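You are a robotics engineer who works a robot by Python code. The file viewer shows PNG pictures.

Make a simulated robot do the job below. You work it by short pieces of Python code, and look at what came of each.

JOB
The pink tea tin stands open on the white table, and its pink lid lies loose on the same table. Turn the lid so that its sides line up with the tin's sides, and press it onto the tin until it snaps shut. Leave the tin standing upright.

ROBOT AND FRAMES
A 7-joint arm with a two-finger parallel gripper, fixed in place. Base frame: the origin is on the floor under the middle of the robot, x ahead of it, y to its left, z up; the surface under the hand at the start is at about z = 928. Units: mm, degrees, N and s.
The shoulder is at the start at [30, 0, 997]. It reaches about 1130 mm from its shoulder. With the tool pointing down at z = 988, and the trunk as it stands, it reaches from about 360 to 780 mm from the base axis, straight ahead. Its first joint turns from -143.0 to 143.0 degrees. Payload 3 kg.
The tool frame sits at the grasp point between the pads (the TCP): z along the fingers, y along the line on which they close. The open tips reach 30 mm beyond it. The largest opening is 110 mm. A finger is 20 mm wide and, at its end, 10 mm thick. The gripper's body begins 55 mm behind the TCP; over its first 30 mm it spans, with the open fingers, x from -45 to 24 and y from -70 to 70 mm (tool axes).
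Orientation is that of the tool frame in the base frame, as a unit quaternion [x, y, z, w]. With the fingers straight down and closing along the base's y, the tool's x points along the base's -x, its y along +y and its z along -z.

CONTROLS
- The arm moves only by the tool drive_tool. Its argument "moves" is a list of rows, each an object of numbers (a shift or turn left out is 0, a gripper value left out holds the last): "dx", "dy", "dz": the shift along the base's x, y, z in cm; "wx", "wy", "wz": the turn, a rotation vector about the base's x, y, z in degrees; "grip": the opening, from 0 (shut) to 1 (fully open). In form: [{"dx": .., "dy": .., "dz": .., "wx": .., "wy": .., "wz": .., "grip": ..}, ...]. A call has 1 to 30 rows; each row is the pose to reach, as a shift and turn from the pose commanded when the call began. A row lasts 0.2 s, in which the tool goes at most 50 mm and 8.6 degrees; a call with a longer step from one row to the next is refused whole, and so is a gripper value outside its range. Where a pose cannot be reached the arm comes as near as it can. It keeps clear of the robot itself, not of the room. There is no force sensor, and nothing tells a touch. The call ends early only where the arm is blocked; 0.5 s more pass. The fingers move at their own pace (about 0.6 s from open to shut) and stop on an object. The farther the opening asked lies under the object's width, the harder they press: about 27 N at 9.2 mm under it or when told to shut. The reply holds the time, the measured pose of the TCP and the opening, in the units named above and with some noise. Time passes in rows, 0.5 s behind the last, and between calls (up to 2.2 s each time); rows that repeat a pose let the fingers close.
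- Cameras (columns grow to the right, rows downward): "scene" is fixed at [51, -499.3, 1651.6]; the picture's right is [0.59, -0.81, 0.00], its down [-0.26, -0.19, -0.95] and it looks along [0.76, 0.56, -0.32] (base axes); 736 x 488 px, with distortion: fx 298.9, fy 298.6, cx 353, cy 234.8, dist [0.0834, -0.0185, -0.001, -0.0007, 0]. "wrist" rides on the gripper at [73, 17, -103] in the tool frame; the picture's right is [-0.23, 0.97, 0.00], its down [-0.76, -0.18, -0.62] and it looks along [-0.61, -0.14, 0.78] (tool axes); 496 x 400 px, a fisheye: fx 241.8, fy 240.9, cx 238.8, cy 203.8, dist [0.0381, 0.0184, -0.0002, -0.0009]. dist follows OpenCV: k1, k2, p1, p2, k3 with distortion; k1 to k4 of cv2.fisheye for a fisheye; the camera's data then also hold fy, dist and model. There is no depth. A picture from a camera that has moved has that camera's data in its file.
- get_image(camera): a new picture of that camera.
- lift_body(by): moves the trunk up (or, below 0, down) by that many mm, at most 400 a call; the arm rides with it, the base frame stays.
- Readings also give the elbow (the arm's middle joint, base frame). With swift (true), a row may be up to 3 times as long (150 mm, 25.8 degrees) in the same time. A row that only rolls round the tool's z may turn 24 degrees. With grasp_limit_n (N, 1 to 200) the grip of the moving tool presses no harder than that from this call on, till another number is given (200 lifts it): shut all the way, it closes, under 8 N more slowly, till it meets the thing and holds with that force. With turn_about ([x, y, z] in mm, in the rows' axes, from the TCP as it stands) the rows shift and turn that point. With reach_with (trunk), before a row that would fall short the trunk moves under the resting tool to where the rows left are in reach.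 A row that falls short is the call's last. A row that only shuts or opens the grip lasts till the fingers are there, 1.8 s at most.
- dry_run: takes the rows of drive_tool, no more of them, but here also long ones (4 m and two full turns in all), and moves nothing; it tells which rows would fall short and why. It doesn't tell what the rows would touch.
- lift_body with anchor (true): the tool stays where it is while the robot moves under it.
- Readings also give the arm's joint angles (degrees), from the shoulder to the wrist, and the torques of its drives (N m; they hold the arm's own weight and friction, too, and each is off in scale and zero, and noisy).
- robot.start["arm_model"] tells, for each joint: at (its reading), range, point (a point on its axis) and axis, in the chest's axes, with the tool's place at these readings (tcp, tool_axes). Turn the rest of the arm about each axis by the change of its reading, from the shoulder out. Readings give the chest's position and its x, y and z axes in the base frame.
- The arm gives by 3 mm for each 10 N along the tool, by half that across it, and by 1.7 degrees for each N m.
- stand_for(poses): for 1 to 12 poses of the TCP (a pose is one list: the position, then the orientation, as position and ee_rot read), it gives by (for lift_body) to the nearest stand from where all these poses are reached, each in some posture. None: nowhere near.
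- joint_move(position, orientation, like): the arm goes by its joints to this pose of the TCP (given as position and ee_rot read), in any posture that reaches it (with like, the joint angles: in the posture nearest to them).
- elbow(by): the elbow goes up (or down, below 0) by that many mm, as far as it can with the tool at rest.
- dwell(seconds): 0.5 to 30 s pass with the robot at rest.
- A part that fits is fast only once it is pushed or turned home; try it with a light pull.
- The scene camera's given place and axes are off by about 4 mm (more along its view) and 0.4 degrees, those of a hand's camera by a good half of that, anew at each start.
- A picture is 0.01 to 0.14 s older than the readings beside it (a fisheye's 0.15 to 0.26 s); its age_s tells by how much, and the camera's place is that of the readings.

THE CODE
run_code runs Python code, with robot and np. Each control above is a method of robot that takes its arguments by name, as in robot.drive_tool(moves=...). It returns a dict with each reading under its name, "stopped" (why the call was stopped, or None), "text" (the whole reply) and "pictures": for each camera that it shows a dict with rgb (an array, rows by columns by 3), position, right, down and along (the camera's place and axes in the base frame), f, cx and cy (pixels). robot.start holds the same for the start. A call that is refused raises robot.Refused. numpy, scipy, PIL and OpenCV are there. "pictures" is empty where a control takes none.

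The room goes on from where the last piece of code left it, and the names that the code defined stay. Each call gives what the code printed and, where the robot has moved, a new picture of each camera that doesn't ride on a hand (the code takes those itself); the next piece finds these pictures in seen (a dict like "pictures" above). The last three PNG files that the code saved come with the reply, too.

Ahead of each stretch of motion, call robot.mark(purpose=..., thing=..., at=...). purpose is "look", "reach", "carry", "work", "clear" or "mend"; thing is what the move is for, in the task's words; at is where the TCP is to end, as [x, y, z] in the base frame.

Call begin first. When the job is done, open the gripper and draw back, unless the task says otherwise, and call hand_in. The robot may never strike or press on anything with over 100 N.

Request:
begin()

```text
The code runs in /workdir/runs/start0.
time_s: 0.0
position: [481.7, 268.6, 1254.1]
ee_rot: [0.001, 1.0, 0.0, 0.0]
opening: 109.9
joint angles: [-29.2, 7.9, -1.1, 15.8, 2.0, 31.0, 30.1]
joint torques: [0.59, -21.1, -1.13, -3.93, -0.44, 0.2, 0.05]
elbow: [280.0, 150.5, 1539.4]
trunk travel left (down, up): [-375.0, 115.0]
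chest position: [1.2, 0.2, 1079.8]
chest axes: [[1.0, -0.0002, -0.0005], [0.0002, 1.0, 0.0], [0.0005, 0.0, 1.0]]
at 0 s; pictures: scene
```

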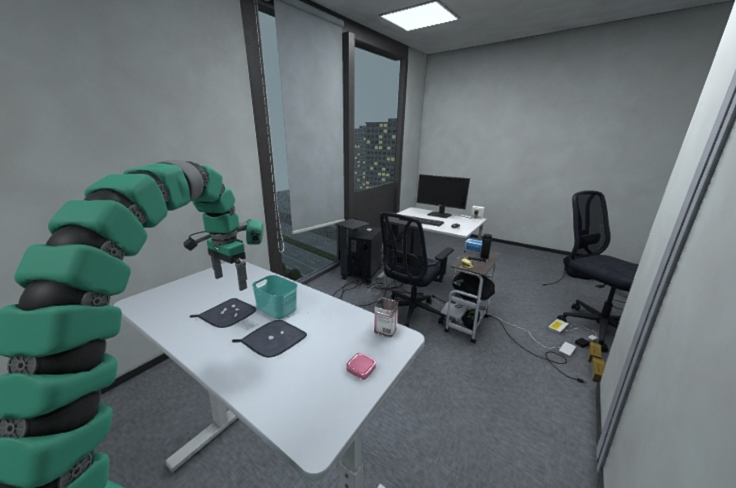

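```python
import cv2, json
from PIL import Image
print(robot.start.keys())
for k,v in robot.start.items():
    if k!='pictures': print(k, v)
s=robot.get_image(camera='scene'); w=robot.get_image(camera='wrist')
print(s.keys())
for r in (s,w):
  for c,p in r['pictures'].items():
    print(c,{k:v for k,v in p.items() if k!='rgb'})
S=s['pictures']['scene']; W=w['pictures']['wrist']
Image.fromarray(S['rgb'][270:400,320:450]).resize((1040,1040),Image.BICUBIC).save('s.png')
Image.fromarray(W['rgb']).resize((992,800),Image.BICUBIC).save('w.png')
```

```text
dict_keys(['stopped', 'text', 'time_s', 'position', 'ee_rot', 'opening', 'joint angles', 'joint torques', 'elbow', 'trunk travel left (down, up)', 'chest position', 'chest axes', 'pictures', 'arm_model'])
stopped None
text time_s: 0.0
position: [481.7, 268.6, 1254.1]
ee_rot: [0.001, 1.0, 0.0, 0.0]
opening: 109.9
joint angles: [-29.2, 7.9, -1.1, 15.8, 2.0, 31.0, 30.1]
joint torques: [0.59, -21.1, -1.13, -3.93, -0.44, 0.2, 0.05]
elbow: [280.0, 150.5, 1539.4]
trunk travel left (down, up): [-375.0, 115.0]
chest position: [1.2, 0.2, 1079.8]
chest axes: [[1.0, -0.0002, -0.0005], [0.0002, 1.0, 0.0], [0.0005, 0.0, 1.0]]
time_s 0.0
position [481.7, 268.6, 1254.1]
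ee_rot [0.001, 1.0, 0.0, 0.0]
opening 109.9
joint angles [-29.2, 7.9, -1.1, 15.8, 2.0, 31.0, 30.1]
joint torques [0.59, -21.1, -1.13, -3.93, -0.44, 0.2, 0.05]
elbow [280.0, 150.5, 1539.4]
trunk travel left (down, up) [-375.0, 115.0]
chest position [1.2, 0.2, 1079.8]
chest axes [[1.0, -0.0002, -0.0005], [0.0002, 1.0, 0.0], [0.0005, 0.0, 1.0]]
arm_model {'at': [-29.16, 7.93, -1.07, 15.79, 1.97, 31.01, 30.14], 'range': [[-141.0, 141.0], [-24.0, 37.0], [-36.0, 36.0], [-17.0, 37.0], [-164.0, 164.0], [-39.0, 39.0], [-172.0, 172.0]], 'point': [[29.5, 0.0, -83.5], [55.3, 14.4, 142.0], [105.2, 43.8, 273.8], [277.1, 150.6, 459.1], [339.3, 186.7, 462.9], [480.9, 268.9, 370.9], [480.9, 268.8, 310.9]], 'axis': [[0.0005, 0.0, -1.0], [-1.4619, 2.6197, -0.0006], [1.5985, 0.8918, -0.806], [-2.0006, 3.461, -0.1381], [0.8636, 0.5013, 0.0531], [-1.5061, 2.5946, -0.0007], [0.0003, -0.0001, -1.0]], 'slides': [False, False, False, False, False, False, False], 'tcp': [480.9, 268.8, 175.9], 'tool_axes': [[-1.0, 0.0, -0.0003], [0.0, 1.0, -0.0001], [0.0003, -0.0001, -1.0]]}
dict_keys(['stopped', 'text', 'taken', 'pictures'])
scene {'position': array([  51. , -499.3, 1651.6]), 'right': array([ 0.5891, -0.808 ,  0.    ]), 'down': array([-0.2616, -0.1907, -0.9462]), 'along': array([ 0.7645,  0.5574, -0.3237]), 'f': 298.9, 'cx': 353.0, 'cy': 234.8, 'fy': 298.6, 'dist': array([ 0.0834, -0.0185, -0.001 , -0.0007,  0.    ]), 'model': 'radial', 'age_s': 0.059}
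wrist {'position': array([ 410.1,  286.9, 1355.9]), 'right': array([0.2268, 0.9739, 0.    ]), 'down': array([ 0.7613, -0.1773,  0.6237]), 'along': array([ 0.6075, -0.1415, -0.7816]), 'f': 241.8, 'cx': 238.8, 'cy': 203.8, 'fy': 240.9, 'dist': array([ 0.0381,  0.0184, -0.0002, -0.0009]), 'model': 'fisheye', 'age_s': 0.211}
at 0 s; pictures: s.png, w.png
```

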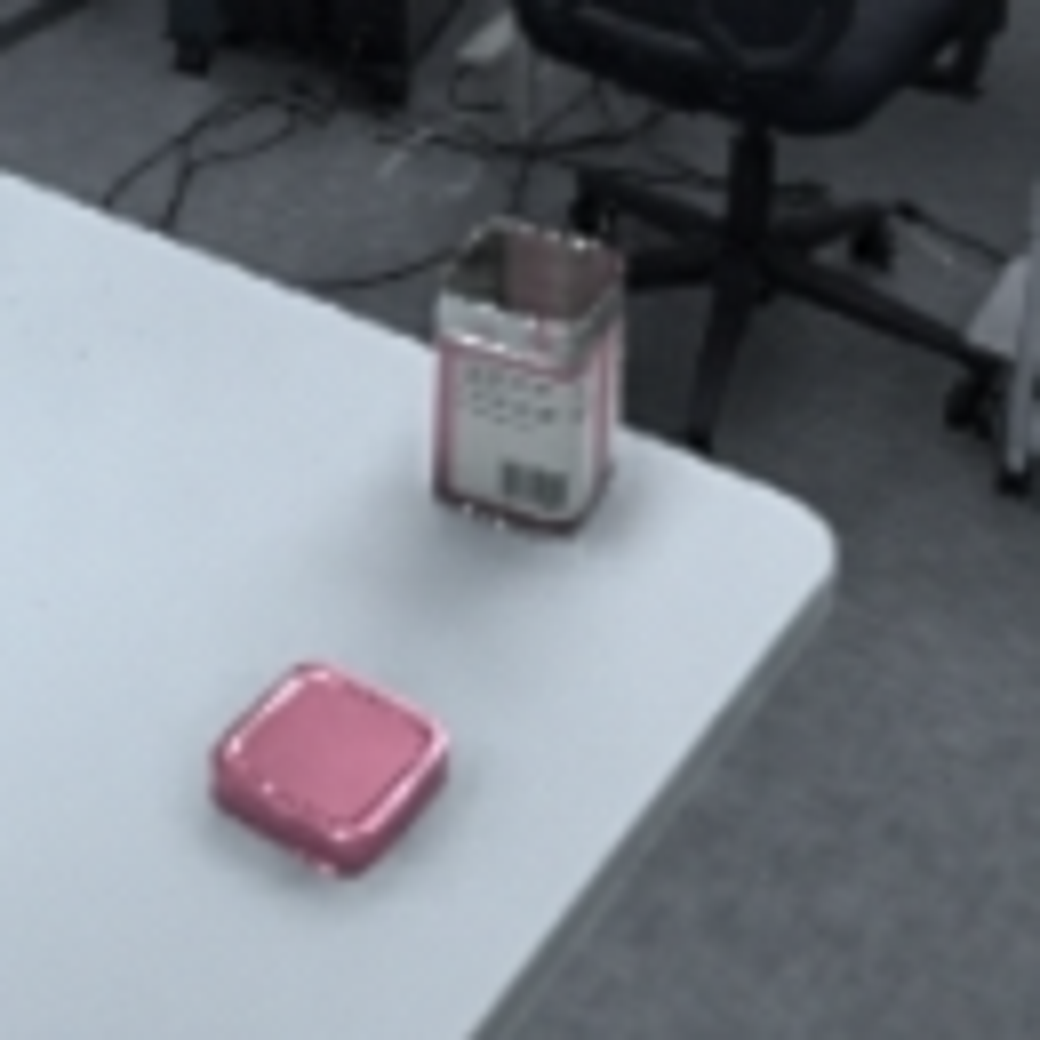

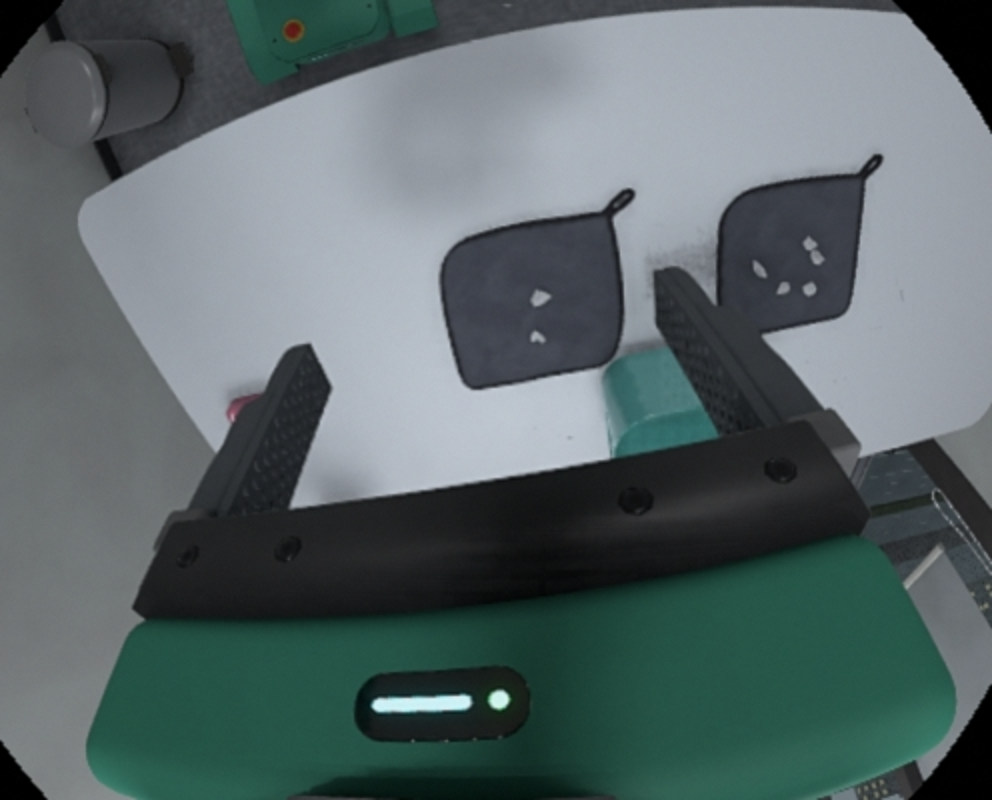

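```python
from scipy.spatial.transform import Rotation as Rot
from scipy.optimize import least_squares
def Kof(p): return np.array([[p['f'],0,p['cx']],[0,p['fy'],p['cy']],[0,0,1.]])
def Rof(p):
    R=np.array([p['right'],p['down'],p['along']],float)
    u,_,vt=np.linalg.svd(R); return u@vt
def proj(p,X):
    X=np.atleast_2d(np.asarray(X,float)); c=(X-p['position'])@Rof(p).T
    d=p['dist']
    if p['model']=='fisheye':
        r=np.hypot(c[:,0],c[:,1]); th=np.arctan2(r,c[:,2])
        td=th*(1+d[0]*th**2+d[1]*th**4+d[2]*th**6+d[3]*th**8)
        x=c[:,0]/r*td; y=c[:,1]/r*td
    else:
        a=c[:,0]/c[:,2]; b=c[:,1]/c[:,2]; r2=a*a+b*b
        k=1+d[0]*r2+d[1]*r2**2+d[4]*r2**3
        x=a*k+2*d[2]*a*b+d[3]*(r2+2*a*a); y=b*k+d[2]*(r2+2*b*b)+2*d[3]*a*b
    return np.stack([x*p['f']+p['cx'],y*p['fy']+p['cy']],1)
def ray(p,uv):
    uv=np.atleast_2d(np.asarray(uv,float))
    if p['model']=='fisheye':
        x=(uv[:,0]-p['cx'])/p['f']; y=(uv[:,1]-p['cy'])/p['fy']; td=np.hypot(x,y); th=td.copy(); d=p['dist']
        for _ in range(30): th=td/(1+d[0]*th**2+d[1]*th**4+d[2]*th**6+d[3]*th**8)
        c=np.stack([x/td*np.sin(th),y/td*np.sin(th),np.cos(th)],1)
    else:
        n=cv2.undistortPoints(uv.reshape(-1,1,2),Kof(p),np.array(p['dist'])).reshape(-1,2)
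        c=np.c_[n,np.ones(len(n))]; c/=np.linalg.norm(c,axis=1)[:,None]
    return c@Rof(p)
def onz(p,uv,z):
    r=ray(p,uv); t=(z-p['position'][2])/r[:,2]; return p['position']+r*t[:,None]
def avg(cam,n=8):
    ps=[robot.get_image(camera=cam)['pictures'][cam] for _ in range(n)]
    p=dict(ps[-1]); p['rgb']=np.mean([q['rgb'].astype(float) for q in ps],0)
    for k in ('position','right','down','along'): p[k]=np.mean([q[k] for q in ps],0)
    return p
S0=avg('scene',12); W0=avg('wrist',4)
def c2(u,v): return [320+(u+.5)/8-.5,270+(v+.5)/8-.5]
print('lid bottom', onz(S0,[c2(212,795),c2(345,878),c2(450,780)],928))
for h in (15,20,25):
  print('lid top',h, onz(S0,[c2(212,760),c2(345,845),c2(450,745),c2(312,660)],928+h))
print('tin bottom', onz(S0,[c2(434,497),c2(570,533),c2(612,480)],928))
for h in (100,110,120):
  print('tin top',h, onz(S0,[c2(438,292),c2(575,325),c2(622,255),c2(495,220)],928+h))
def crop(p,x0,y0,x1,y1,k,fn=None,lines=(),gain=1):
    im=np.clip(p['rgb'][y0:y1,x0:x1]*gain,0,255).astype(np.uint8)
    im=cv2.resize(im,None,fx=k,fy=k,interpolation=cv2.INTER_CUBIC)
    for L,col in lines:
        uv=(proj(p,L)-[x0,y0]+.5)*k-.5
        cv2.polylines(im,[np.round(uv*16).astype(np.int32)],False,col,1,cv2.LINE_AA,4)
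    if fn: Image.fromarray(im).save(fn)
    return im
crop(S0,360,285,415,345,16,'s.png'); crop(S0,335,342,385,388,18,'s2.png');
```

```text
lid bottom [[669.9403584  -20.61472952 928.        ]
 [666.82705365 -87.34056082 928.        ]
 [733.12313244 -93.52865226 928.        ]]
lid top 15 [[671.72687694 -19.35624484 943.        ]
 [667.15623987 -86.94995881 943.        ]
 [734.91962782 -92.04213992 943.        ]
 [741.75148922 -19.14715614 943.        ]]
lid top 20 [[667.34692438 -22.74280817 948.        ]
 [662.80853849 -89.8595696  948.        ]
 [730.09377665 -94.91581943 948.        ]
 [736.87743129 -22.53519484 948.        ]]
lid top 25 [[662.96697182 -26.1293715  953.        ]
 [658.46083711 -92.76918039 953.        ]
 [725.26792548 -97.78949894 953.        ]
 [732.00337336 -25.92323353 953.        ]]
tin bottom [[881.3370567    7.55436559 928.        ]
 [896.71539983 -57.58220043 928.        ]
 [943.35842846 -54.57729881 928.        ]]
tin top 100 [[ 896.99861543   17.59259756 1028.        ]
 [ 911.16148929  -48.02591777 1028.        ]
 [ 977.74316096  -36.89901827 1028.        ]
 [ 969.10253729   29.44465802 1028.        ]]
tin top 110 [[ 883.43224892    9.30374898 1038.        ]
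 [ 897.36800807  -55.26251306 1038.        ]
 [ 962.88198134  -44.31404364 1038.        ]
 [ 954.37991803   20.96575073 1038.        ]]
tin top 120 [[ 8.69865882e+02  1.01490040e+00  1.04800000e+03]
 [ 8.83574527e+02 -6.24991084e+01  1.04800000e+03]
 [ 9.48020802e+02 -5.17290690e+01  1.04800000e+03]
 [ 9.39657299e+02  1.24868435e+01  1.04800000e+03]]
at 0 s; pictures: s.png, s2.png
```

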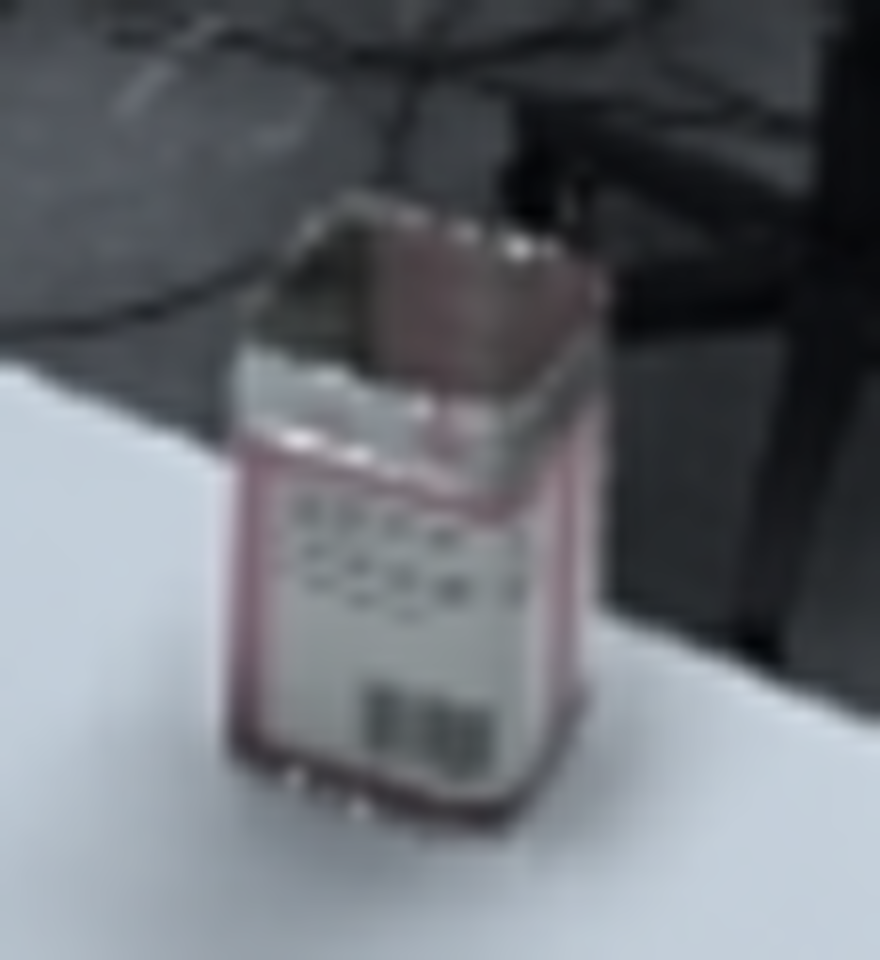

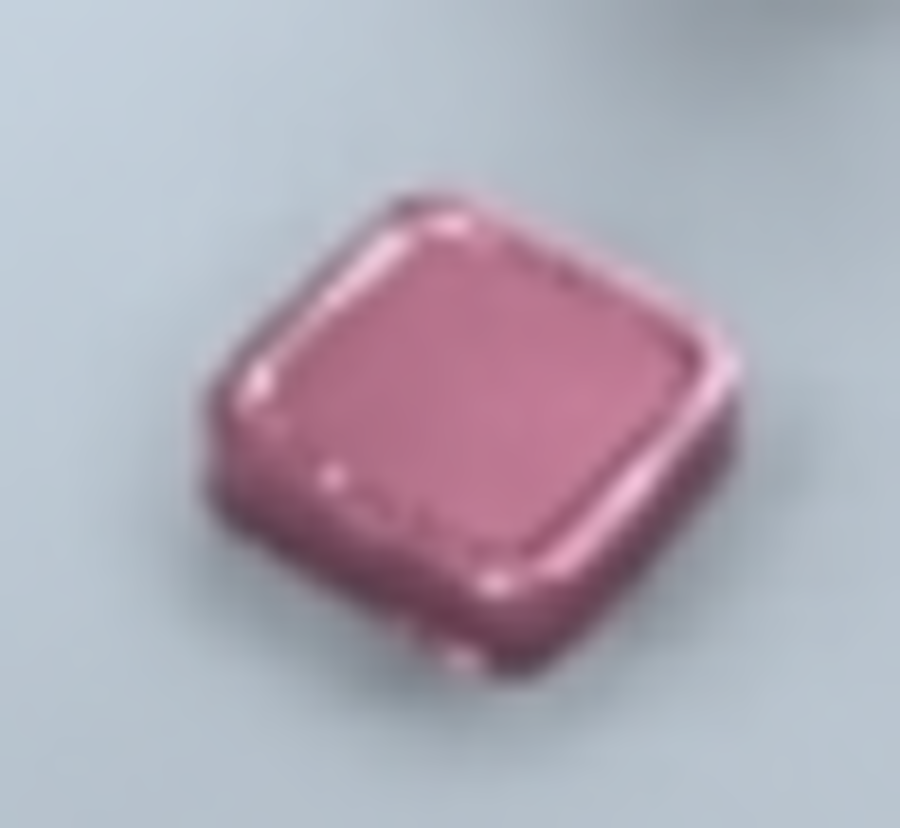

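```python
Rdown=Rot.from_quat([0,1,0,0])
def ori(yaw,tilt=0):
    # tilt>0: fingers point forward (+x)
    return Rot.from_euler('z',yaw,degrees=True)*Rot.from_euler('y',-tilt,degrees=True)*Rdown
print(ori(0,20).as_matrix())
for tilt in (0,10,15,20,25,30,40):
    poses=[[701,-56,945]+list(ori(-5,tilt).as_quat()),[701,-56,1050]+list(ori(-5,tilt).as_quat()),[922,-19,1085]+list(ori(10,tilt).as_quat()),[922,-19,1025]+list(ori(10,tilt).as_quat())]
    poses=[[float(x) for x in q] for q in poses]
    try:
        r=robot.stand_for(poses=poses); print(tilt,r['text'])
    except Exception as e: print(tilt,e)
```

```text
[[-0.93969262  0.          0.34202014]
 [ 0.          1.          0.        ]
 [-0.34202014  0.         -0.93969262]]
0 by: None
10 by: None
15 by: None
20 by: None
25 by: None
30 by: None
40 by: 100.0
at 0 s; pictures: scene
```

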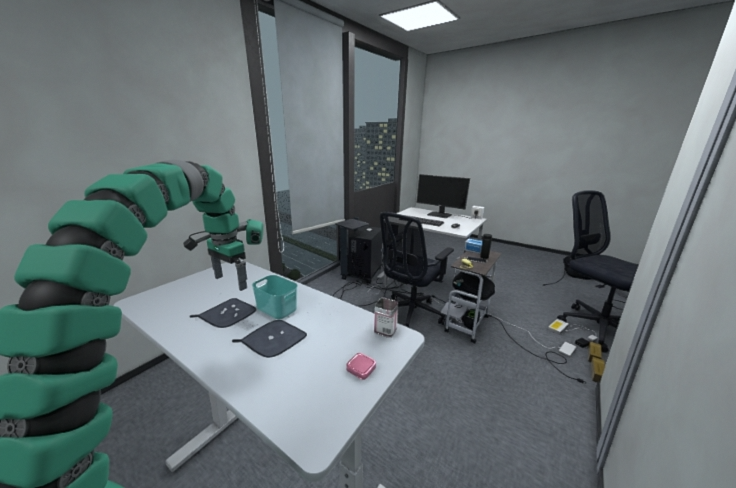

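```python
def sf(*ps):
    return robot.stand_for(poses=[[float(x) for x in list(p)+list(R.as_quat())] for p,R in ps])['text']
for tilt in (0,10,20,25,30,35,40,45,50,60):
    print(tilt, 'lid',sf(([701,-56,945],ori(-5,tilt))),'| tin low',sf(([922,-19,1035],ori(10,tilt))),'| tin high',sf(([922,-19,1075],ori(10,tilt))))
crop(S0,180,265,320,365,7,'s.png'); crop(W0,200,60,460,220,4,'w.png');
```

```text
0 lid by: 0.0 | tin low by: None | tin high by: None
10 lid by: 0.0 | tin low by: None | tin high by: None
20 lid by: 0.0 | tin low by: None | tin high by: None
25 lid by: 0.0 | tin low by: None | tin high by: None
30 lid by: 0.0 | tin low by: None | tin high by: None
35 lid by: 0.0 | tin low by: 100.0 | tin high by: 100.0
40 lid by: 0.0 | tin low by: 100.0 | tin high by: 100.0
45 lid by: 0.0 | tin low by: 100.0 | tin high by: 100.0
50 lid by: 0.0 | tin low by: 100.0 | tin high by: 100.0
60 lid by: 0.0 | tin low by: 0.0 | tin high by: 0.0
at 0 s; pictures: scene, s.png, w.png
```

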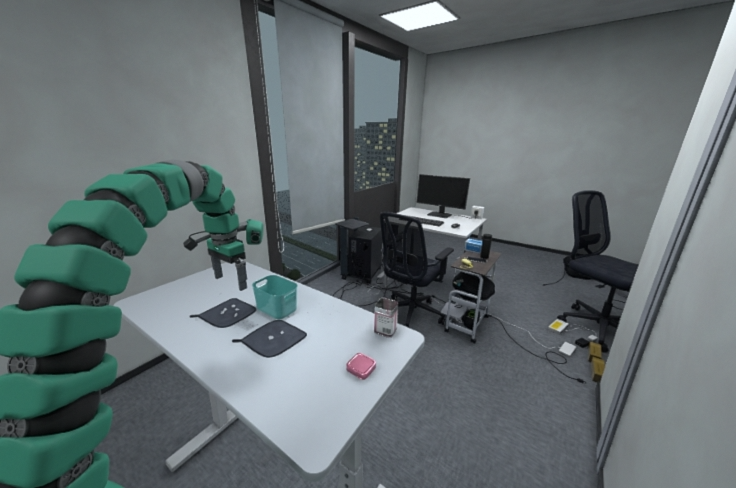

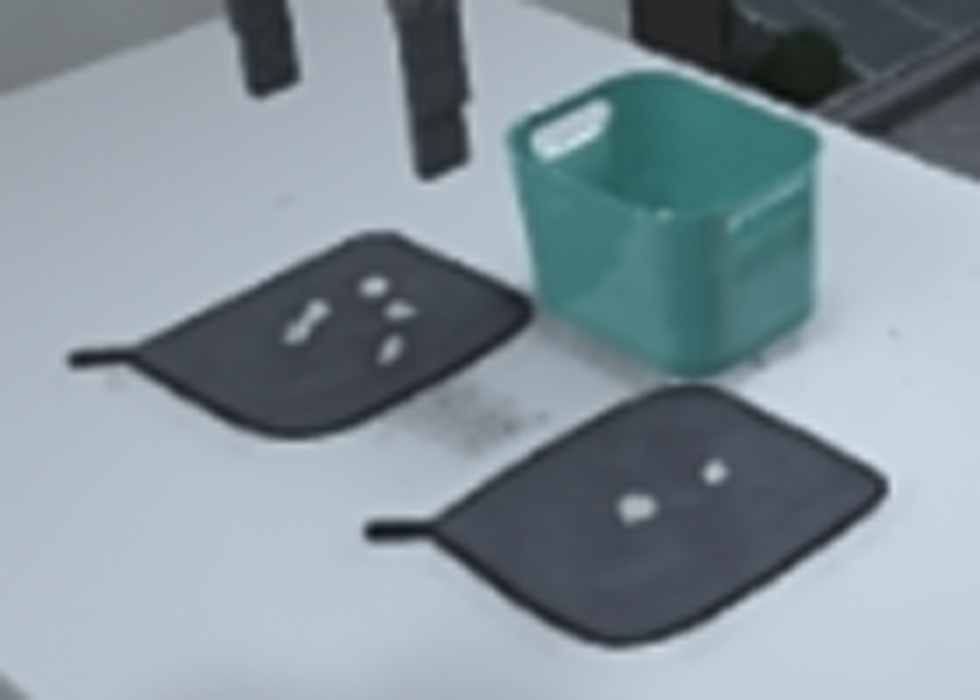

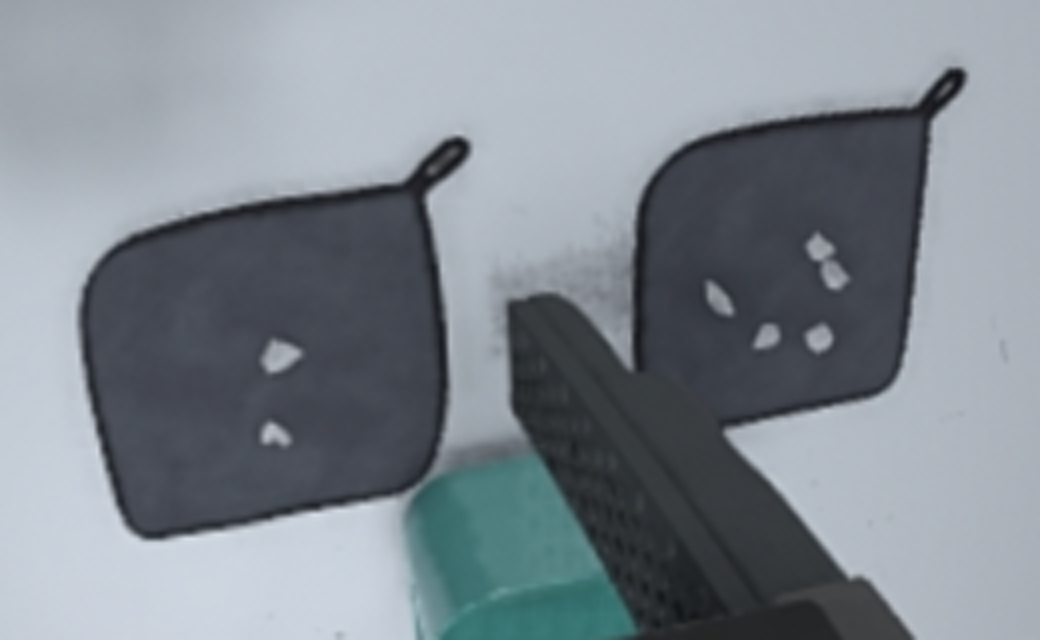

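```python
def tri(obs):
    A=np.zeros((3,3));b=np.zeros(3);rs=[]
    for p,uv in obs:
        r=ray(p,uv)[0];M=np.eye(3)-np.outer(r,r);A+=M;b+=M@p['position'];rs.append((M,p['position']))
    X=np.linalg.solve(A,b); return X.round(1),[round(float(np.linalg.norm(M@(X-c))),1) for M,c in rs]
def un(x0,y0,k): return lambda u,v:[x0+(u+.5)/k-.5,y0+(v+.5)/k-.5]
a=un(180,265,7);b=un(200,60,4)
pairs0=[((636,508),(280,356)),((714,471),(274,434)),((390,350),(719,299)),((373,287),(819,338)),((399,311),(766,337)),((368,531),(464,143)),((72,359),(960,73))]
for s_,w_ in pairs0:
    print(tri([(S0,a(*s_)),(W0,b(*w_))]))
def state(r=None):
    global cur_p,cur_R
    if r is not None:
        cur_p=np.array(r['position'],float);cur_R=Rot.from_quat(r['ee_rot'])
state(robot.start)
def row(p,R,g=None,p0=None,R0=None):
    p0=cur_p if p0 is None else p0; R0=cur_R if R0 is None else R0
    d=(np.array(p)-p0)/10; w=(R*R0.inv()).as_rotvec(degrees=True)
    o=dict(dx=d[0],dy=d[1],dz=d[2],wx=w[0],wy=w[1],wz=w[2])
    if g is not None:o['grip']=g
    return {k:float(v) for k,v in o.items()}
for tilt in (35,40,45,50,55):
    r=robot.dry_run(moves=[row([660,-56,1050],ori(-5,tilt)),row([701,-56,945],ori(-5,tilt)),row([720,-56,1080],ori(-5,tilt)),row([922,-19,1075],ori(10,tilt)),row([922,-19,1025],ori(10,tilt))])
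    print(tilt,r['text'])
```

```text
(array([624.3, 298.3, 930.9]), [3.6, 3.6])
(array([668. , 288.3, 930.7]), [4.0, 4.0])
(array([631. , 525.7, 935.8]), [4.5, 4.5])
(array([660.9, 588.6, 939.4]), [5.0, 5.0])
(array([656.9, 556.1, 936.7]), [4.8, 4.8])
(array([534.2, 397. , 931.9]), [3.5, 3.5])
(array([517.7, 651.8, 947.4]), [3.4, 3.4])
35 every row is in reach
40 every row is in reach
45 every row is in reach
50 every row is in reach
55 every row is in reach
at 0 s; pictures: scene
```

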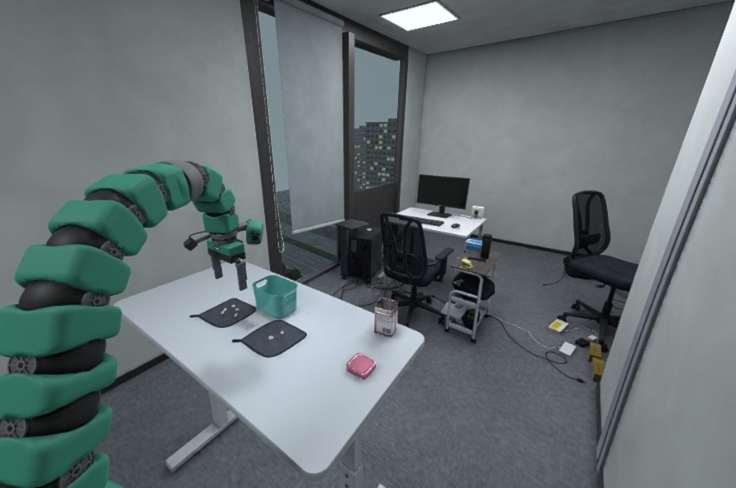

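```python
for tilt in (0,10,15,20,25,30,35):
  for x in (922,940):
    r=robot.dry_run(moves=[row([660,-56,1050],ori(-5,tilt)),row([701,-56,945],ori(-5,tilt)),row([720,-56,1080],ori(-5,tilt)),row([x,-19,1075],ori(10,tilt)),row([x,-19,1025],ori(10,tilt))])
    print(tilt,x,r['text'])
```

```text
0 922 would fall short: row 4, 5 (row 4: joint 6 at its end (1 is at the shoulder); short by 151.0 mm and 11.0 degrees; no clear posture reaches the last pose from here; with reach_with the robot looks for a place from which the rows are in reach)
0 940 would fall short: row 4, 5 (row 4: joint 6 at its end (1 is at the shoulder); short by 169.0 mm and 11.0 degrees; no clear posture reaches the last pose from here; with reach_with the robot looks for a place from which the rows are in reach)
10 922 would fall short: row 4, 5 (row 4: the arm can't take that pose from this posture; short by 105.0 mm and 8.0 degrees; no clear posture reaches the last pose from here; it does with the tool turned by [5.0, -30.0, 0.0] degrees about the base axes; with reach_with the robot looks for a place from which the rows are in reach)
10 940 would fall short: row 4, 5 (row 4: the arm can't take that pose from this posture; short by 123.0 mm and 8.0 degrees; no clear posture reaches the last pose from here; it does with the tool turned by [5.0, -30.0, 0.0] degrees about the base axes; with reach_with the robot looks for a place from which the rows are in reach)
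15 922 would fall short: row 4, 5 (row 4: the arm can't take that pose from this posture; short by 82.0 mm and 6.0 degrees; no clear posture reaches the last pose from here; it does with the tool turned by [5.0, -30.0, 0.0] degrees about the base axes; with reach_with the robot looks for a place from which the rows are in reach)
15 940 would fall short: row 4, 5 (row 4: the arm can't take that pose from this posture; short by 101.0 mm and 7.0 degrees; no clear posture reaches the last pose from here; it does with the tool turned by [5.0, -30.0, 0.0] degrees about the base axes; with reach_with the robot looks for a place from which the rows are in reach)
20 922 would fall short: row 4, 5 (row 4: the arm can't take that pose from this posture; short by 60.0 mm and 4.0 degrees; no clear posture reaches the last pose from here; it does with the tool turned by [3.0, -15.0, 0.0] degrees about the base axes; with reach_with the robot looks for a place from which the rows are in reach)
20 940 would fall short: row 4, 5 (row 4: the arm can't take that pose from this posture; short by 79.0 mm and 5.0 degrees; no clear posture reaches the last pose from here; it does with the tool turned by [5.0, -30.0, 0.0] degrees about the base axes; with reach_with the robot looks for a place from which the rows are in reach)
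25 922 would fall short: row 4, 5 (row 4: the arm can't take that pose from this posture; short by 38.0 mm and 3.0 degrees; no clear posture reaches the last pose from here; it does with the tool turned by [3.0, -15.0, 0.0] degrees about the base axes; with reach_with the robot looks for a place from which the rows are in reach)
25 940 would fall short: row 4, 5 (row 4: the arm can't take that pose from this posture; short by 57.0 mm and 4.0 degrees; no clear posture reaches the last pose from here; it does with the tool turned by [3.0, -15.0, 0.0] degrees about the base axes; with reach_with the robot looks for a place from which the rows are in reach)
30 922 would fall short: row 4, 5 (row 4: the arm can't take that pose from this posture; short by 18.0 mm and 1.0 degrees; no clear posture reaches the last pose from here; it does with the tool turned by [-13.0, -2.0, -7.0] degrees about the base axes; with reach_with the robot looks for a place from which the rows are in reach)
30 940 would fall short: row 4, 5 (row 4: the arm can't take that pose from this posture; short by 36.0 mm and 2.0 degrees; no clear posture reaches the last pose from here; it does with the tool turned by [3.0, -15.0, 0.0] degrees about the base axes; with reach_with the robot looks for a place from which the rows are in reach)
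35 922 every row is in reach
35 940 would fall short: row 4, 5 (row 4: the arm can't take that pose from this posture; short by 17.0 mm and 1.0 degrees; no clear posture reaches the last pose from here; it does with the tool turned by [-12.0, -2.0, -9.0] degrees about the base axes; with reach_with the robot looks for a place from which the rows are in reach)
at 0 s; pictures: scene
```

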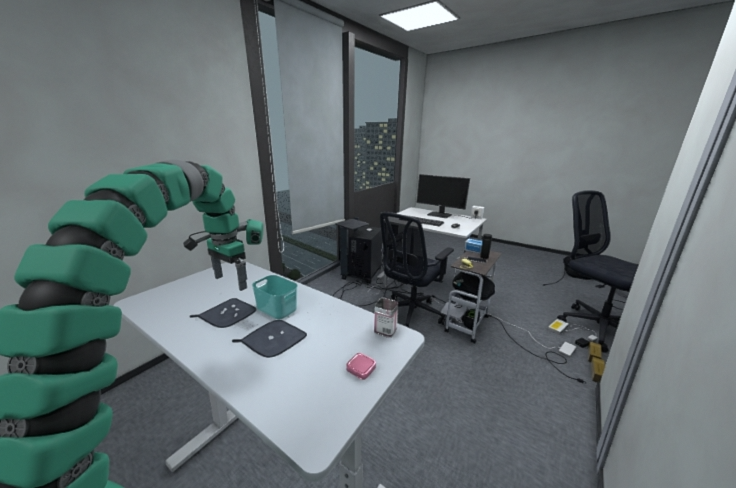

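```python
cmd_p=np.array(robot.start['position'],float); cmd_R=Rot.from_quat(robot.start['ee_rot'])
from scipy.interpolate import CubicSpline
from scipy.spatial.transform import Slerp
def plan(ways,vmax=40,wmax=6.5,n=None,grip=None):
    P=np.array([cmd_p]+[np.array(w[0],float) for w in ways]); Rs=Rot.from_quat([cmd_R.as_quat()]+[w[1].as_quat() for w in ways])
    seg=[max(np.linalg.norm(P[i+1]-P[i])/vmax,np.degrees((Rs[i+1]*Rs[i].inv()).magnitude())/wmax,1e-3) for i in range(len(ways))]
    T=np.r_[0,np.cumsum(seg)]
    from scipy.interpolate import PchipInterpolator
    f=PchipInterpolator(T,P); sl=Slerp(T,Rs)
    if n is None: n=max(2,int(np.ceil(T[-1]*1.5)))
    u=np.arange(1,n+1)/n; s=np.clip((3*u**2-2*u**3)*T[-1],0,T[-1])
    return [row(f(t),sl(t),grip,cmd_p,cmd_R) for t in s]
log=[]
def go(ways,**kw):
    global cmd_p,cmd_R
    extra={k:kw.pop(k) for k in ('grasp_limit_n',) if k in kw}
    rows=plan(ways,**kw)
    r=robot.drive_tool(moves=rows,**extra)
    cmd_p=np.array(ways[-1][0],float); cmd_R=ways[-1][1]; state(r); log.append(r)
    print(r['text']); print('stopped',r['stopped'],'err',(cur_p-cmd_p).round(1),(cur_R*cmd_R.inv()).as_rotvec(degrees=True).round(2))
    return r
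for x in (930,945):
  print(robot.dry_run(moves=[row([660,-56,1050],ori(-5,42)),row([688,-56,959],ori(-5,42)),row([720,-56,1080],ori(-5,42)),row([x,-19,1095],ori(10,42)),row([x,-19,1035],ori(10,42))])['text'])
ways=[([635,-35,1075],ori(-4,37))]
print(robot.dry_run(moves=plan(ways))['text'])
robot.mark(purpose='reach',thing='pink lid',at=[689,-55,959])
r=go(ways)
W1=avg('wrist',6)
crop(W1,0,0,496,400,2,'w.png');
```

```text
every row is in reach
every row is in reach
every row is in reach
time_s: 4.0
position: [634.9, -35.0, 1076.6]
ee_rot: [0.031, 0.948, -0.011, 0.318]
opening: 109.9
joint angles: [2.9, 7.8, 0.3, 29.1, -15.0, 1.1, 15.1]
joint torques: [0.7, -20.29, -1.65, -3.33, -0.32, -0.92, 0.02]
elbow: [336.6, -19.0, 1450.5]
joints allow a turn about the tool's z of: [240.0, -240.0]
trunk travel left (down, up): [-375.0, 115.0]
chest position: [1.1, 0.2, 1079.8]
chest axes: [[1.0, -0.0001, -0.0004], [0.0001, 1.0, 0.0], [0.0004, 0.0, 1.0]]
stopped None err [-0.1  0.   1.6] [-0.07 -0.08  0.23]
at 4 s; pictures: scene, w.png
```

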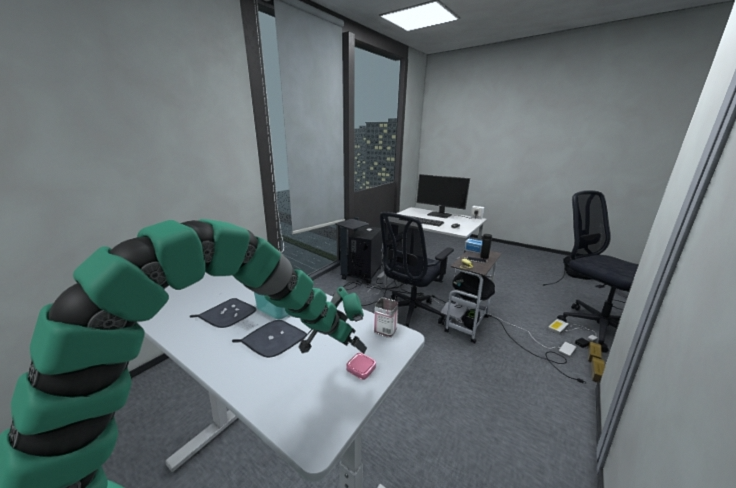

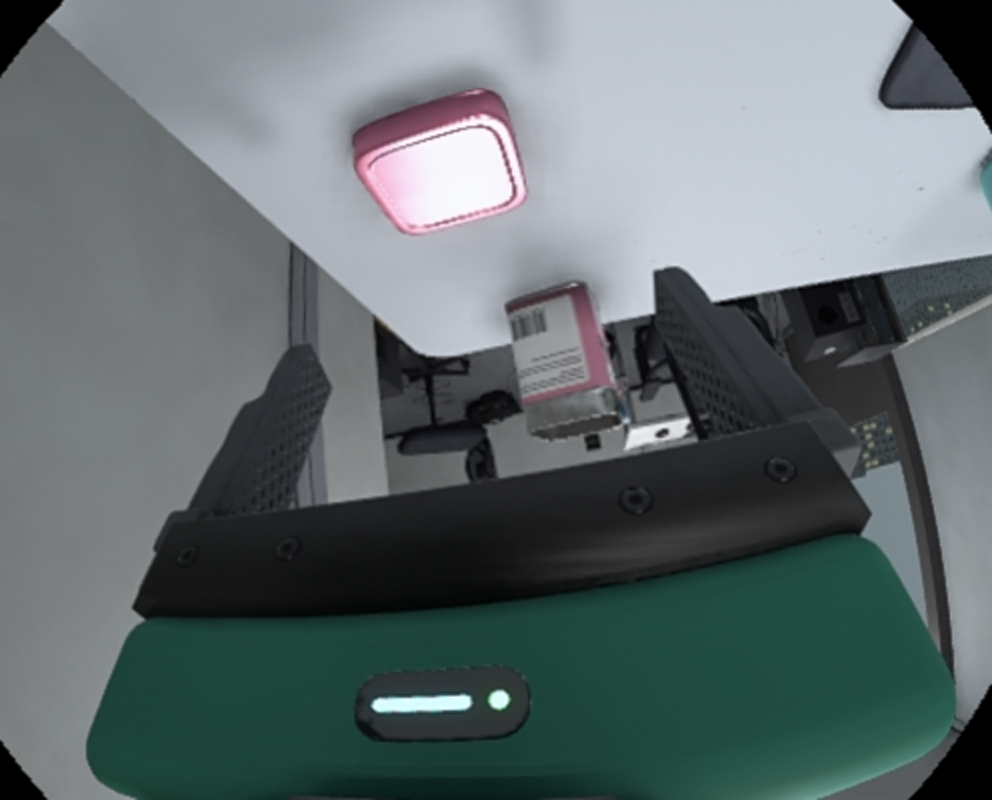

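```python
def rsq(cx,cy,yaw,a,b,r,z,n=10,m=8):
    pts=[]
    cs=[(a/2-r,b/2-r,0),(-a/2+r,b/2-r,90),(-a/2+r,-b/2+r,180),(a/2-r,-b/2+r,270)]
    arcs=[]
    for x,y,t0 in cs:
        t=np.radians(t0+np.linspace(0,90,n)); arcs.append(np.c_[x+r*np.cos(t),y+r*np.sin(t)])
    for i in range(4):
        pts.append(arcs[i]); s=np.linspace(0,1,m+2)[1:-1,None]; pts.append(arcs[i][-1]*(1-s)+arcs[(i+1)%4][0]*s)
    P=np.vstack(pts); P=np.vstack([P,P[:1]])
    c,s=np.cos(np.radians(yaw)),np.sin(np.radians(yaw))
    return np.c_[cx+c*P[:,0]-s*P[:,1],cy+s*P[:,0]+c*P[:,1],np.full(len(P),z)]
S1=avg('scene',10)
crop(W1,165,35,275,125,9,'w.png'); crop(W1,240,130,330,230,10,'w2.png'); crop(S1,280,275,410,390,8,'s.png');
```

```text
at 4 s; pictures: w.png, w2.png, s.png
```

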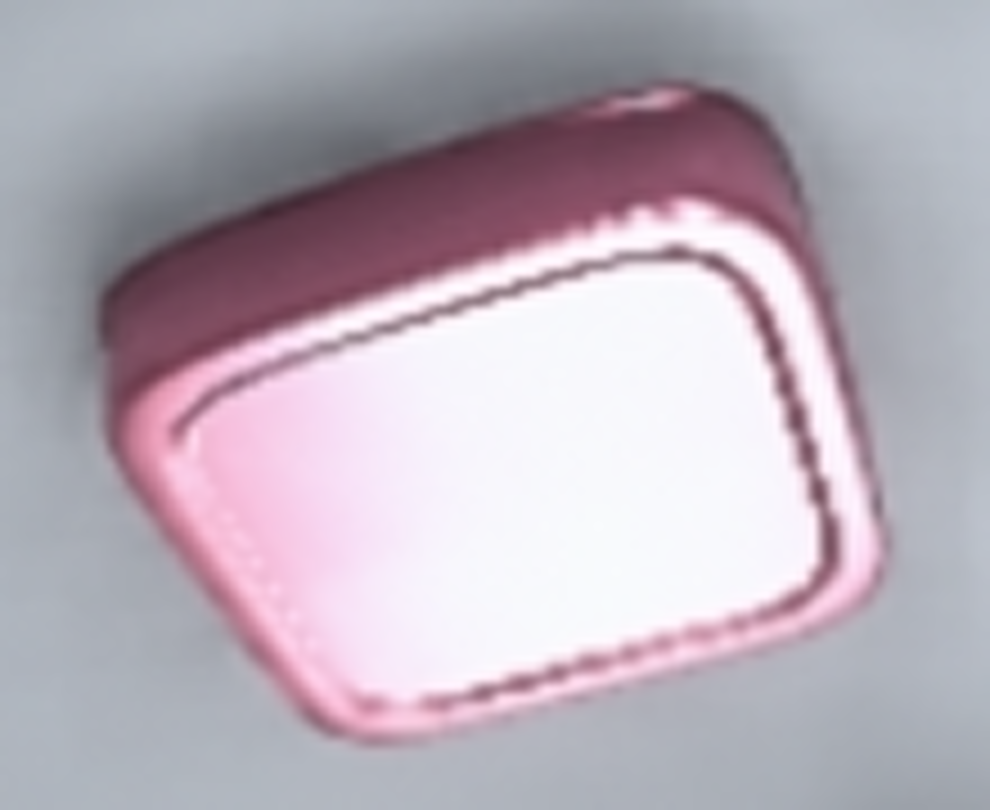

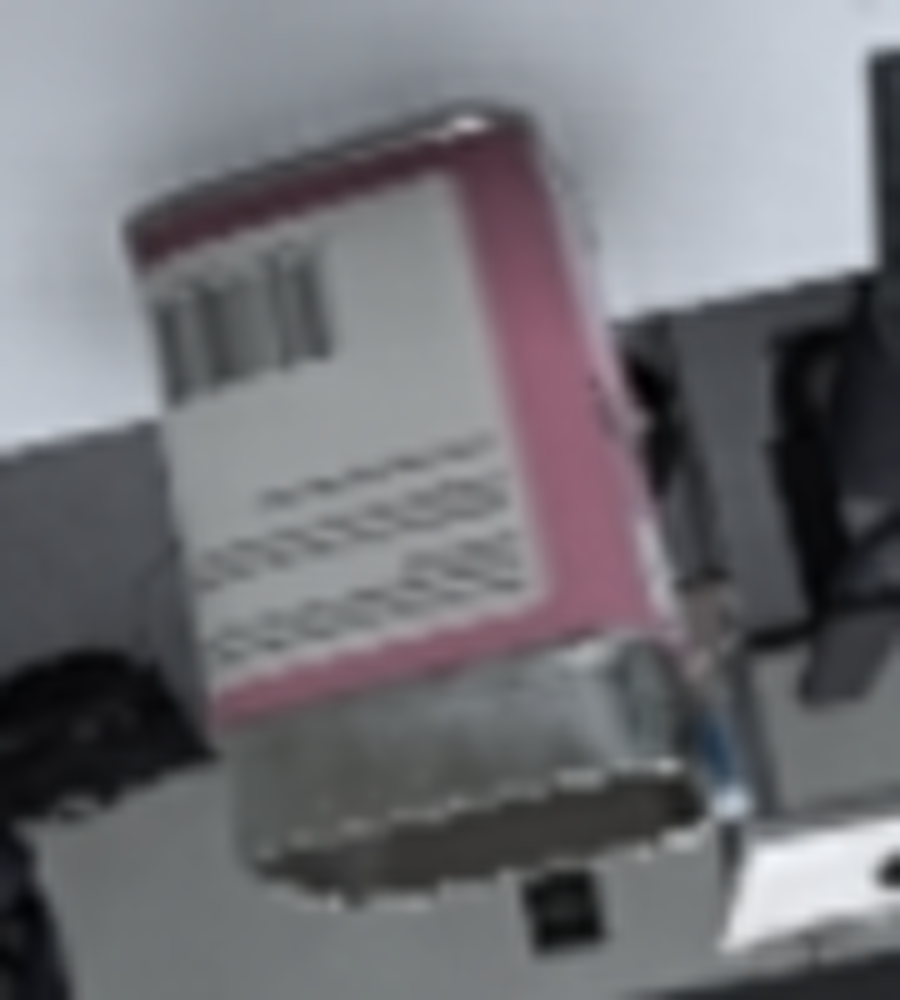

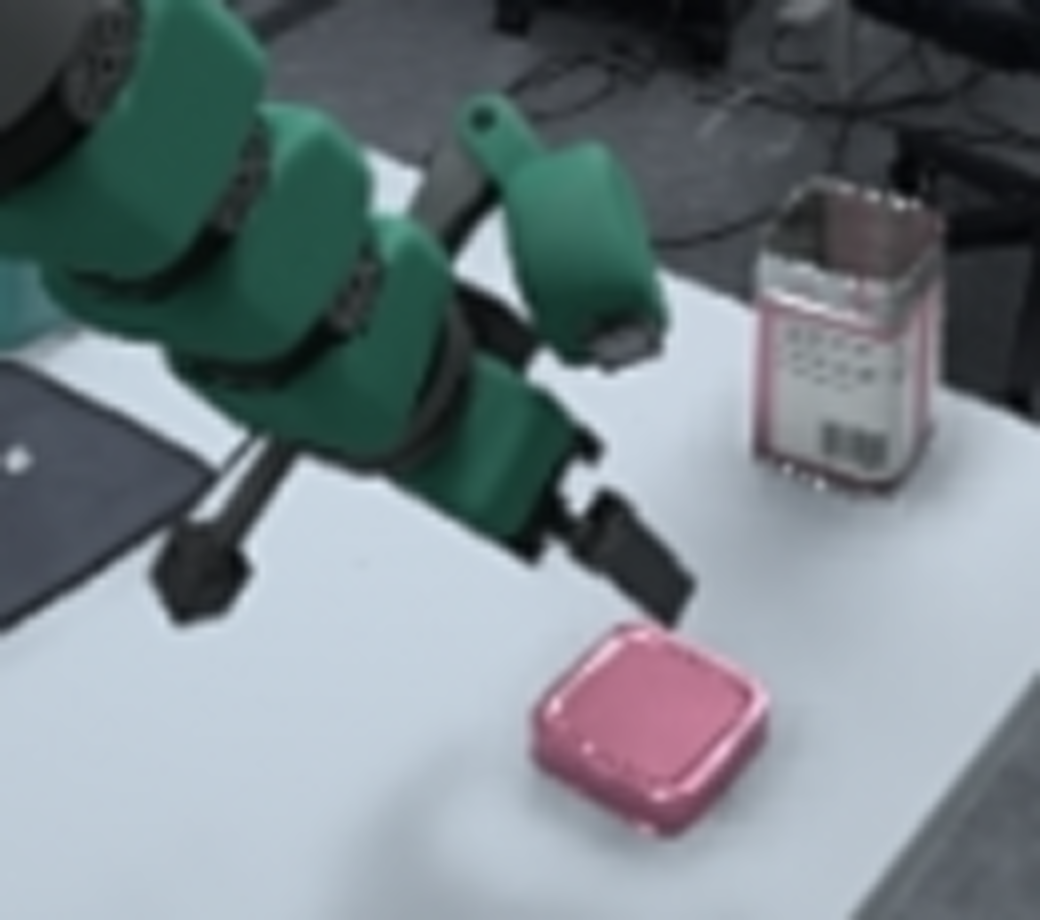

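```python
from scipy.spatial import ConvexHull
def dist_poly(pts,poly,signed=False):
    A=poly[:-1];B=poly[1:];D=B-A;L=(D**2).sum(1)+1e-12
    t=np.clip(((pts[:,None]-A)*D).sum(2)/L,0,1); C=A+t[...,None]*D; d=np.linalg.norm(pts[:,None]-C,axis=2)
    i=d.argmin(1); k=np.arange(len(pts)); v=pts-A[i]
    sg=np.sign(D[i,0]*v[:,1]-D[i,1]*v[:,0]); return d[k,i]*sg
def hull(uv):
    h=uv[ConvexHull(uv).vertices]; return np.vstack([h,h[:1]])
b=un(165,35,9)
sil=np.array([b(*q) for q in [(100,320),(120,280),(200,233),(300,192),(400,157),(500,126),(600,98),(680,80),(740,98),(785,150),(815,240),(850,380),(885,520),(888,565),(860,608),(800,636),(700,668),(600,698),(500,724),(400,745),(340,738),(300,706),(230,620),(160,520),(112,445)]])
inner=np.array([b(*q) for q in [(178,432),(230,389),(350,340),(450,307),(550,277),(670,252),(730,270),(765,320),(795,410),(820,495),(832,555),(800,600),(700,634),(600,662),(485,690),(430,703)]])
c=un(335,342,18)
silS=np.array([c(*q) for q in [(205,480),(250,545),(350,600),(450,660),(510,682),(570,650),(660,550),(735,455),(742,370),(680,305),(560,235),(440,188),(380,215),(290,305),(215,385)]])
def lidsil(cx,cy,yaw,a,b_,r,z0,h):
    return np.vstack([rsq(cx,cy,yaw,a+1,b_+1,r+.5,z0+.5),rsq(cx,cy,yaw,a,b_,r,z0+h-2),rsq(cx,cy,yaw,a-3,b_-3,r-1.5,z0+h)])
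def res(x,z0):
    cx,cy,yaw,a,b_,r,h,ins=x
    return np.r_[dist_poly(sil,hull(proj(W1,lidsil(cx,cy,yaw,a,b_,r,z0,h)))),dist_poly(inner,proj(W1,rsq(cx,cy,yaw,a-2*ins,b_-2*ins,max(r-ins,5),z0+h)))]
for z0 in (924,928,932):
    f=least_squares(res,[701,-56,-5,77,77,14,20,6],args=(z0,)); print(z0,f.x.round(2),np.sqrt(np.mean(f.fun**2)))
    g=least_squares(lambda x:dist_poly(silS,hull(proj(S0,lidsil(x[0],x[1],x[2],x[3],x[4],14,z0,x[5])))),[701,-56,-5,77,77,20]); print('  scene',g.x.round(2),np.sqrt(np.mean(g.fun**2)))
# tin
b=un(240,130,10)
rim=np.array([b(*q) for q in [(240,862),(300,843),(400,818),(500,796),(580,775),(665,764),(712,800),(680,838),(600,860),(500,882),(400,900),(345,903),(280,888)]])
sh=np.array([b(*q) for q in [(225,732),(300,708),(400,682),(500,655),(580,635),(640,632)]])
bot=np.array([b(*q) for q in [(130,215),(200,180),(300,148),(400,117),(470,100),(525,115)]])
def res(x,z0):
    cx,cy,yaw,a,r,h,hs=x
    return np.r_[dist_poly(rim,proj(W1,rsq(cx,cy,yaw,a-3,a-3,r-1.5,z0+h))),dist_poly(sh,proj(W1,rsq(cx,cy,yaw,a,a,r,z0+hs))),dist_poly(bot,proj(W1,rsq(cx,cy,yaw,a+1,a+1,r,z0)))]
for z0 in (924,928,932):
    f=least_squares(res,[922,-19,10,76,13,110,92],args=(z0,)); print(z0,f.x.round(2),np.sqrt(np.mean(f.fun**2)))
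# table features W0 vs W1
crop(W1,330,0,496,180,5,'w.png',gain=1.1);crop(W0,200,140,400,240,5,'w2.png');
```

```text
924 [ 7.0505e+02 -5.0590e+01  2.6000e-01  7.8990e+01  7.8010e+01  1.5530e+01
  1.7690e+01  7.3200e+00] 0.428161779142316
  scene [ 7.0683e+02 -5.2720e+01 -6.9000e-01  7.7280e+01  7.5760e+01  2.0340e+01] 0.1393225785429362
928 [ 7.011e+02 -4.974e+01  2.600e-01  7.736e+01  7.638e+01  1.522e+01
  1.731e+01  7.180e+00] 0.4310064038853537
  scene [ 7.0325e+02 -5.5170e+01 -7.0000e-01  7.6900e+01  7.5380e+01  2.0200e+01] 0.1404482672828043
932 [ 6.9716e+02 -4.8890e+01  2.6000e-01  7.5730e+01  7.4760e+01  1.4900e+01
  1.6930e+01  7.0300e+00] 0.4340658832876731
  scene [699.66 -57.61  -0.7   76.52  75.    20.07] 0.141612275127092
924 [919.27 -15.07  13.09  77.01  16.7  114.71  93.75] 0.20622135286216592
928 [910.86 -14.96  13.1   75.47  16.43 112.29  91.77] 0.2072310903949436
932 [902.45 -14.85  13.11  73.93  16.15 109.87  89.8 ] 0.20829659881320903
at 4 s; pictures: w.png, w2.png
```

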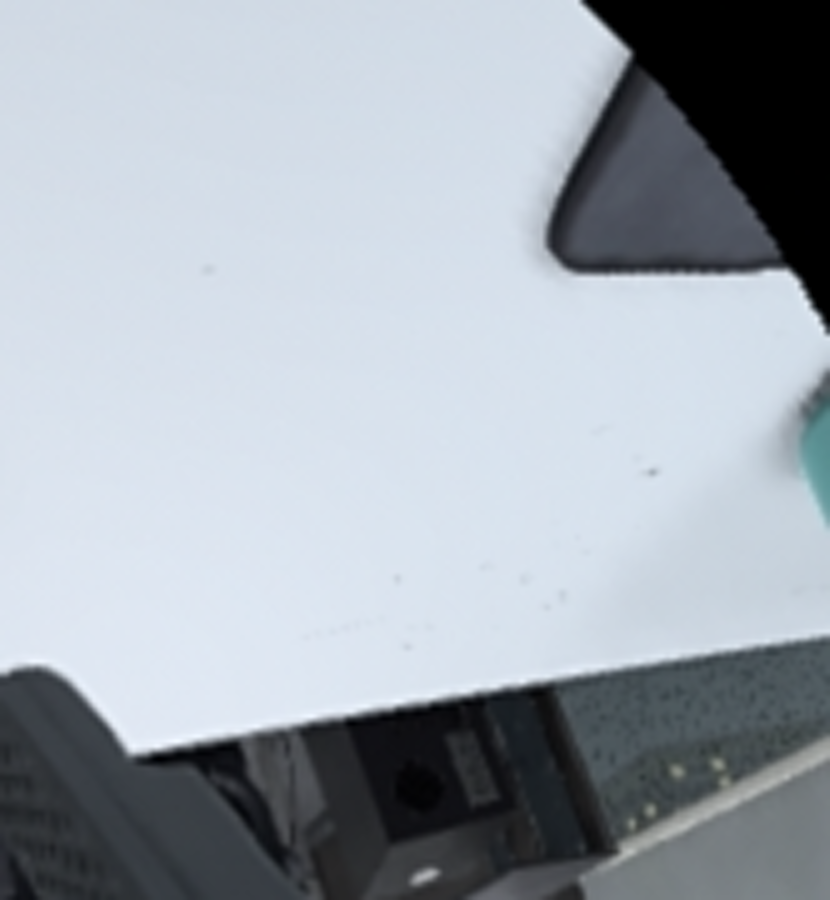

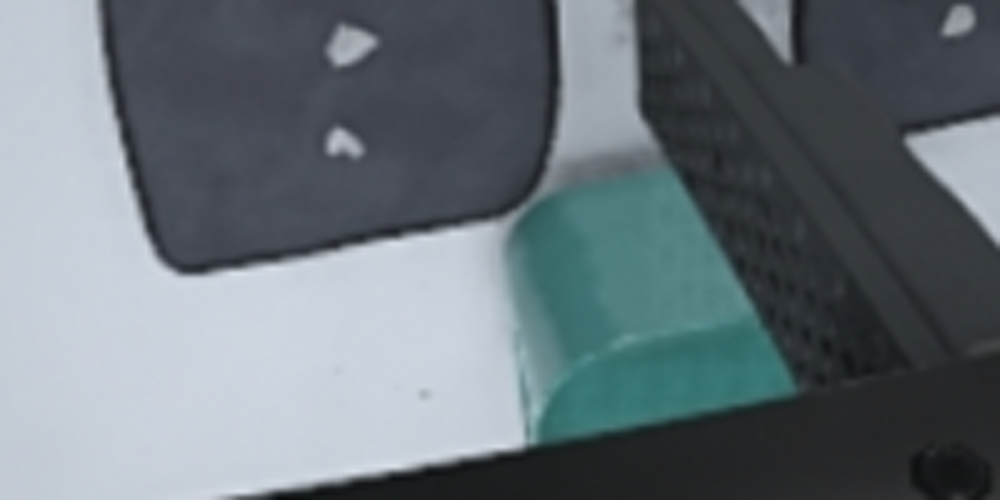

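```python
print(tri([(W1,un(330,0,5)(652,471)),(W0,un(200,140,5)(424,393))]))
print(tri([(W1,un(330,0,5)(652,471)),(S0,un(180,265,7)(893,331))]))
r=go([([668,-50,1003],ori(0,42))])
W2=avg('wrist',6); p2,R2=cur_p.copy(),cur_R
def T(p,R,X): return p+R.apply(np.array(X,float))
L=[(T(p2,R2,[[10,s*55,0],[10,s*55,30],[-10,s*55,30],[-10,s*55,0]]),(255,255,0)) for s in (1,-1)]
L+=[(rsq(701.1,-49.7,.3,77.4,76.4,15,928),(0,255,0)),(rsq(701.1,-49.7,.3,77.4,76.4,15,945),(0,255,0)),(rsq(910.9,-15,13.1,72.5,72.5,15,1040.3),(0,255,0))]
crop(W2,100,50,420,320,3,'w.png',lines=L);
```

```text
(array([816. , 306.1, 924.4]), [1.3, 1.3])
(array([846.3, 331.9, 908.3]), [3.2, 3.2])
time_s: 5.3
position: [667.0, -49.9, 1003.5]
ee_rot: [-0.002, 0.934, -0.001, 0.358]
opening: 109.9
joint angles: [6.2, 11.5, 0.0, 29.3, -17.5, -4.7, 12.2]
joint torques: [1.27, -23.77, -1.39, -3.55, -0.2, -0.67, -0.04]
elbow: [390.9, -40.6, 1383.8]
joints allow a turn about the tool's z of: [280.0, -270.0]
trunk travel left (down, up): [-375.0, 115.0]
chest position: [1.2, 0.3, 1079.8]
chest axes: [[1.0, -0.0001, -0.0004], [0.0001, 1.0, -0.0001], [0.0004, 0.0001, 1.0]]
stopped None err [-1.   0.1  0.5] [-0.19  0.06  0.17]
at 5 s; pictures: scene, w.png
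```

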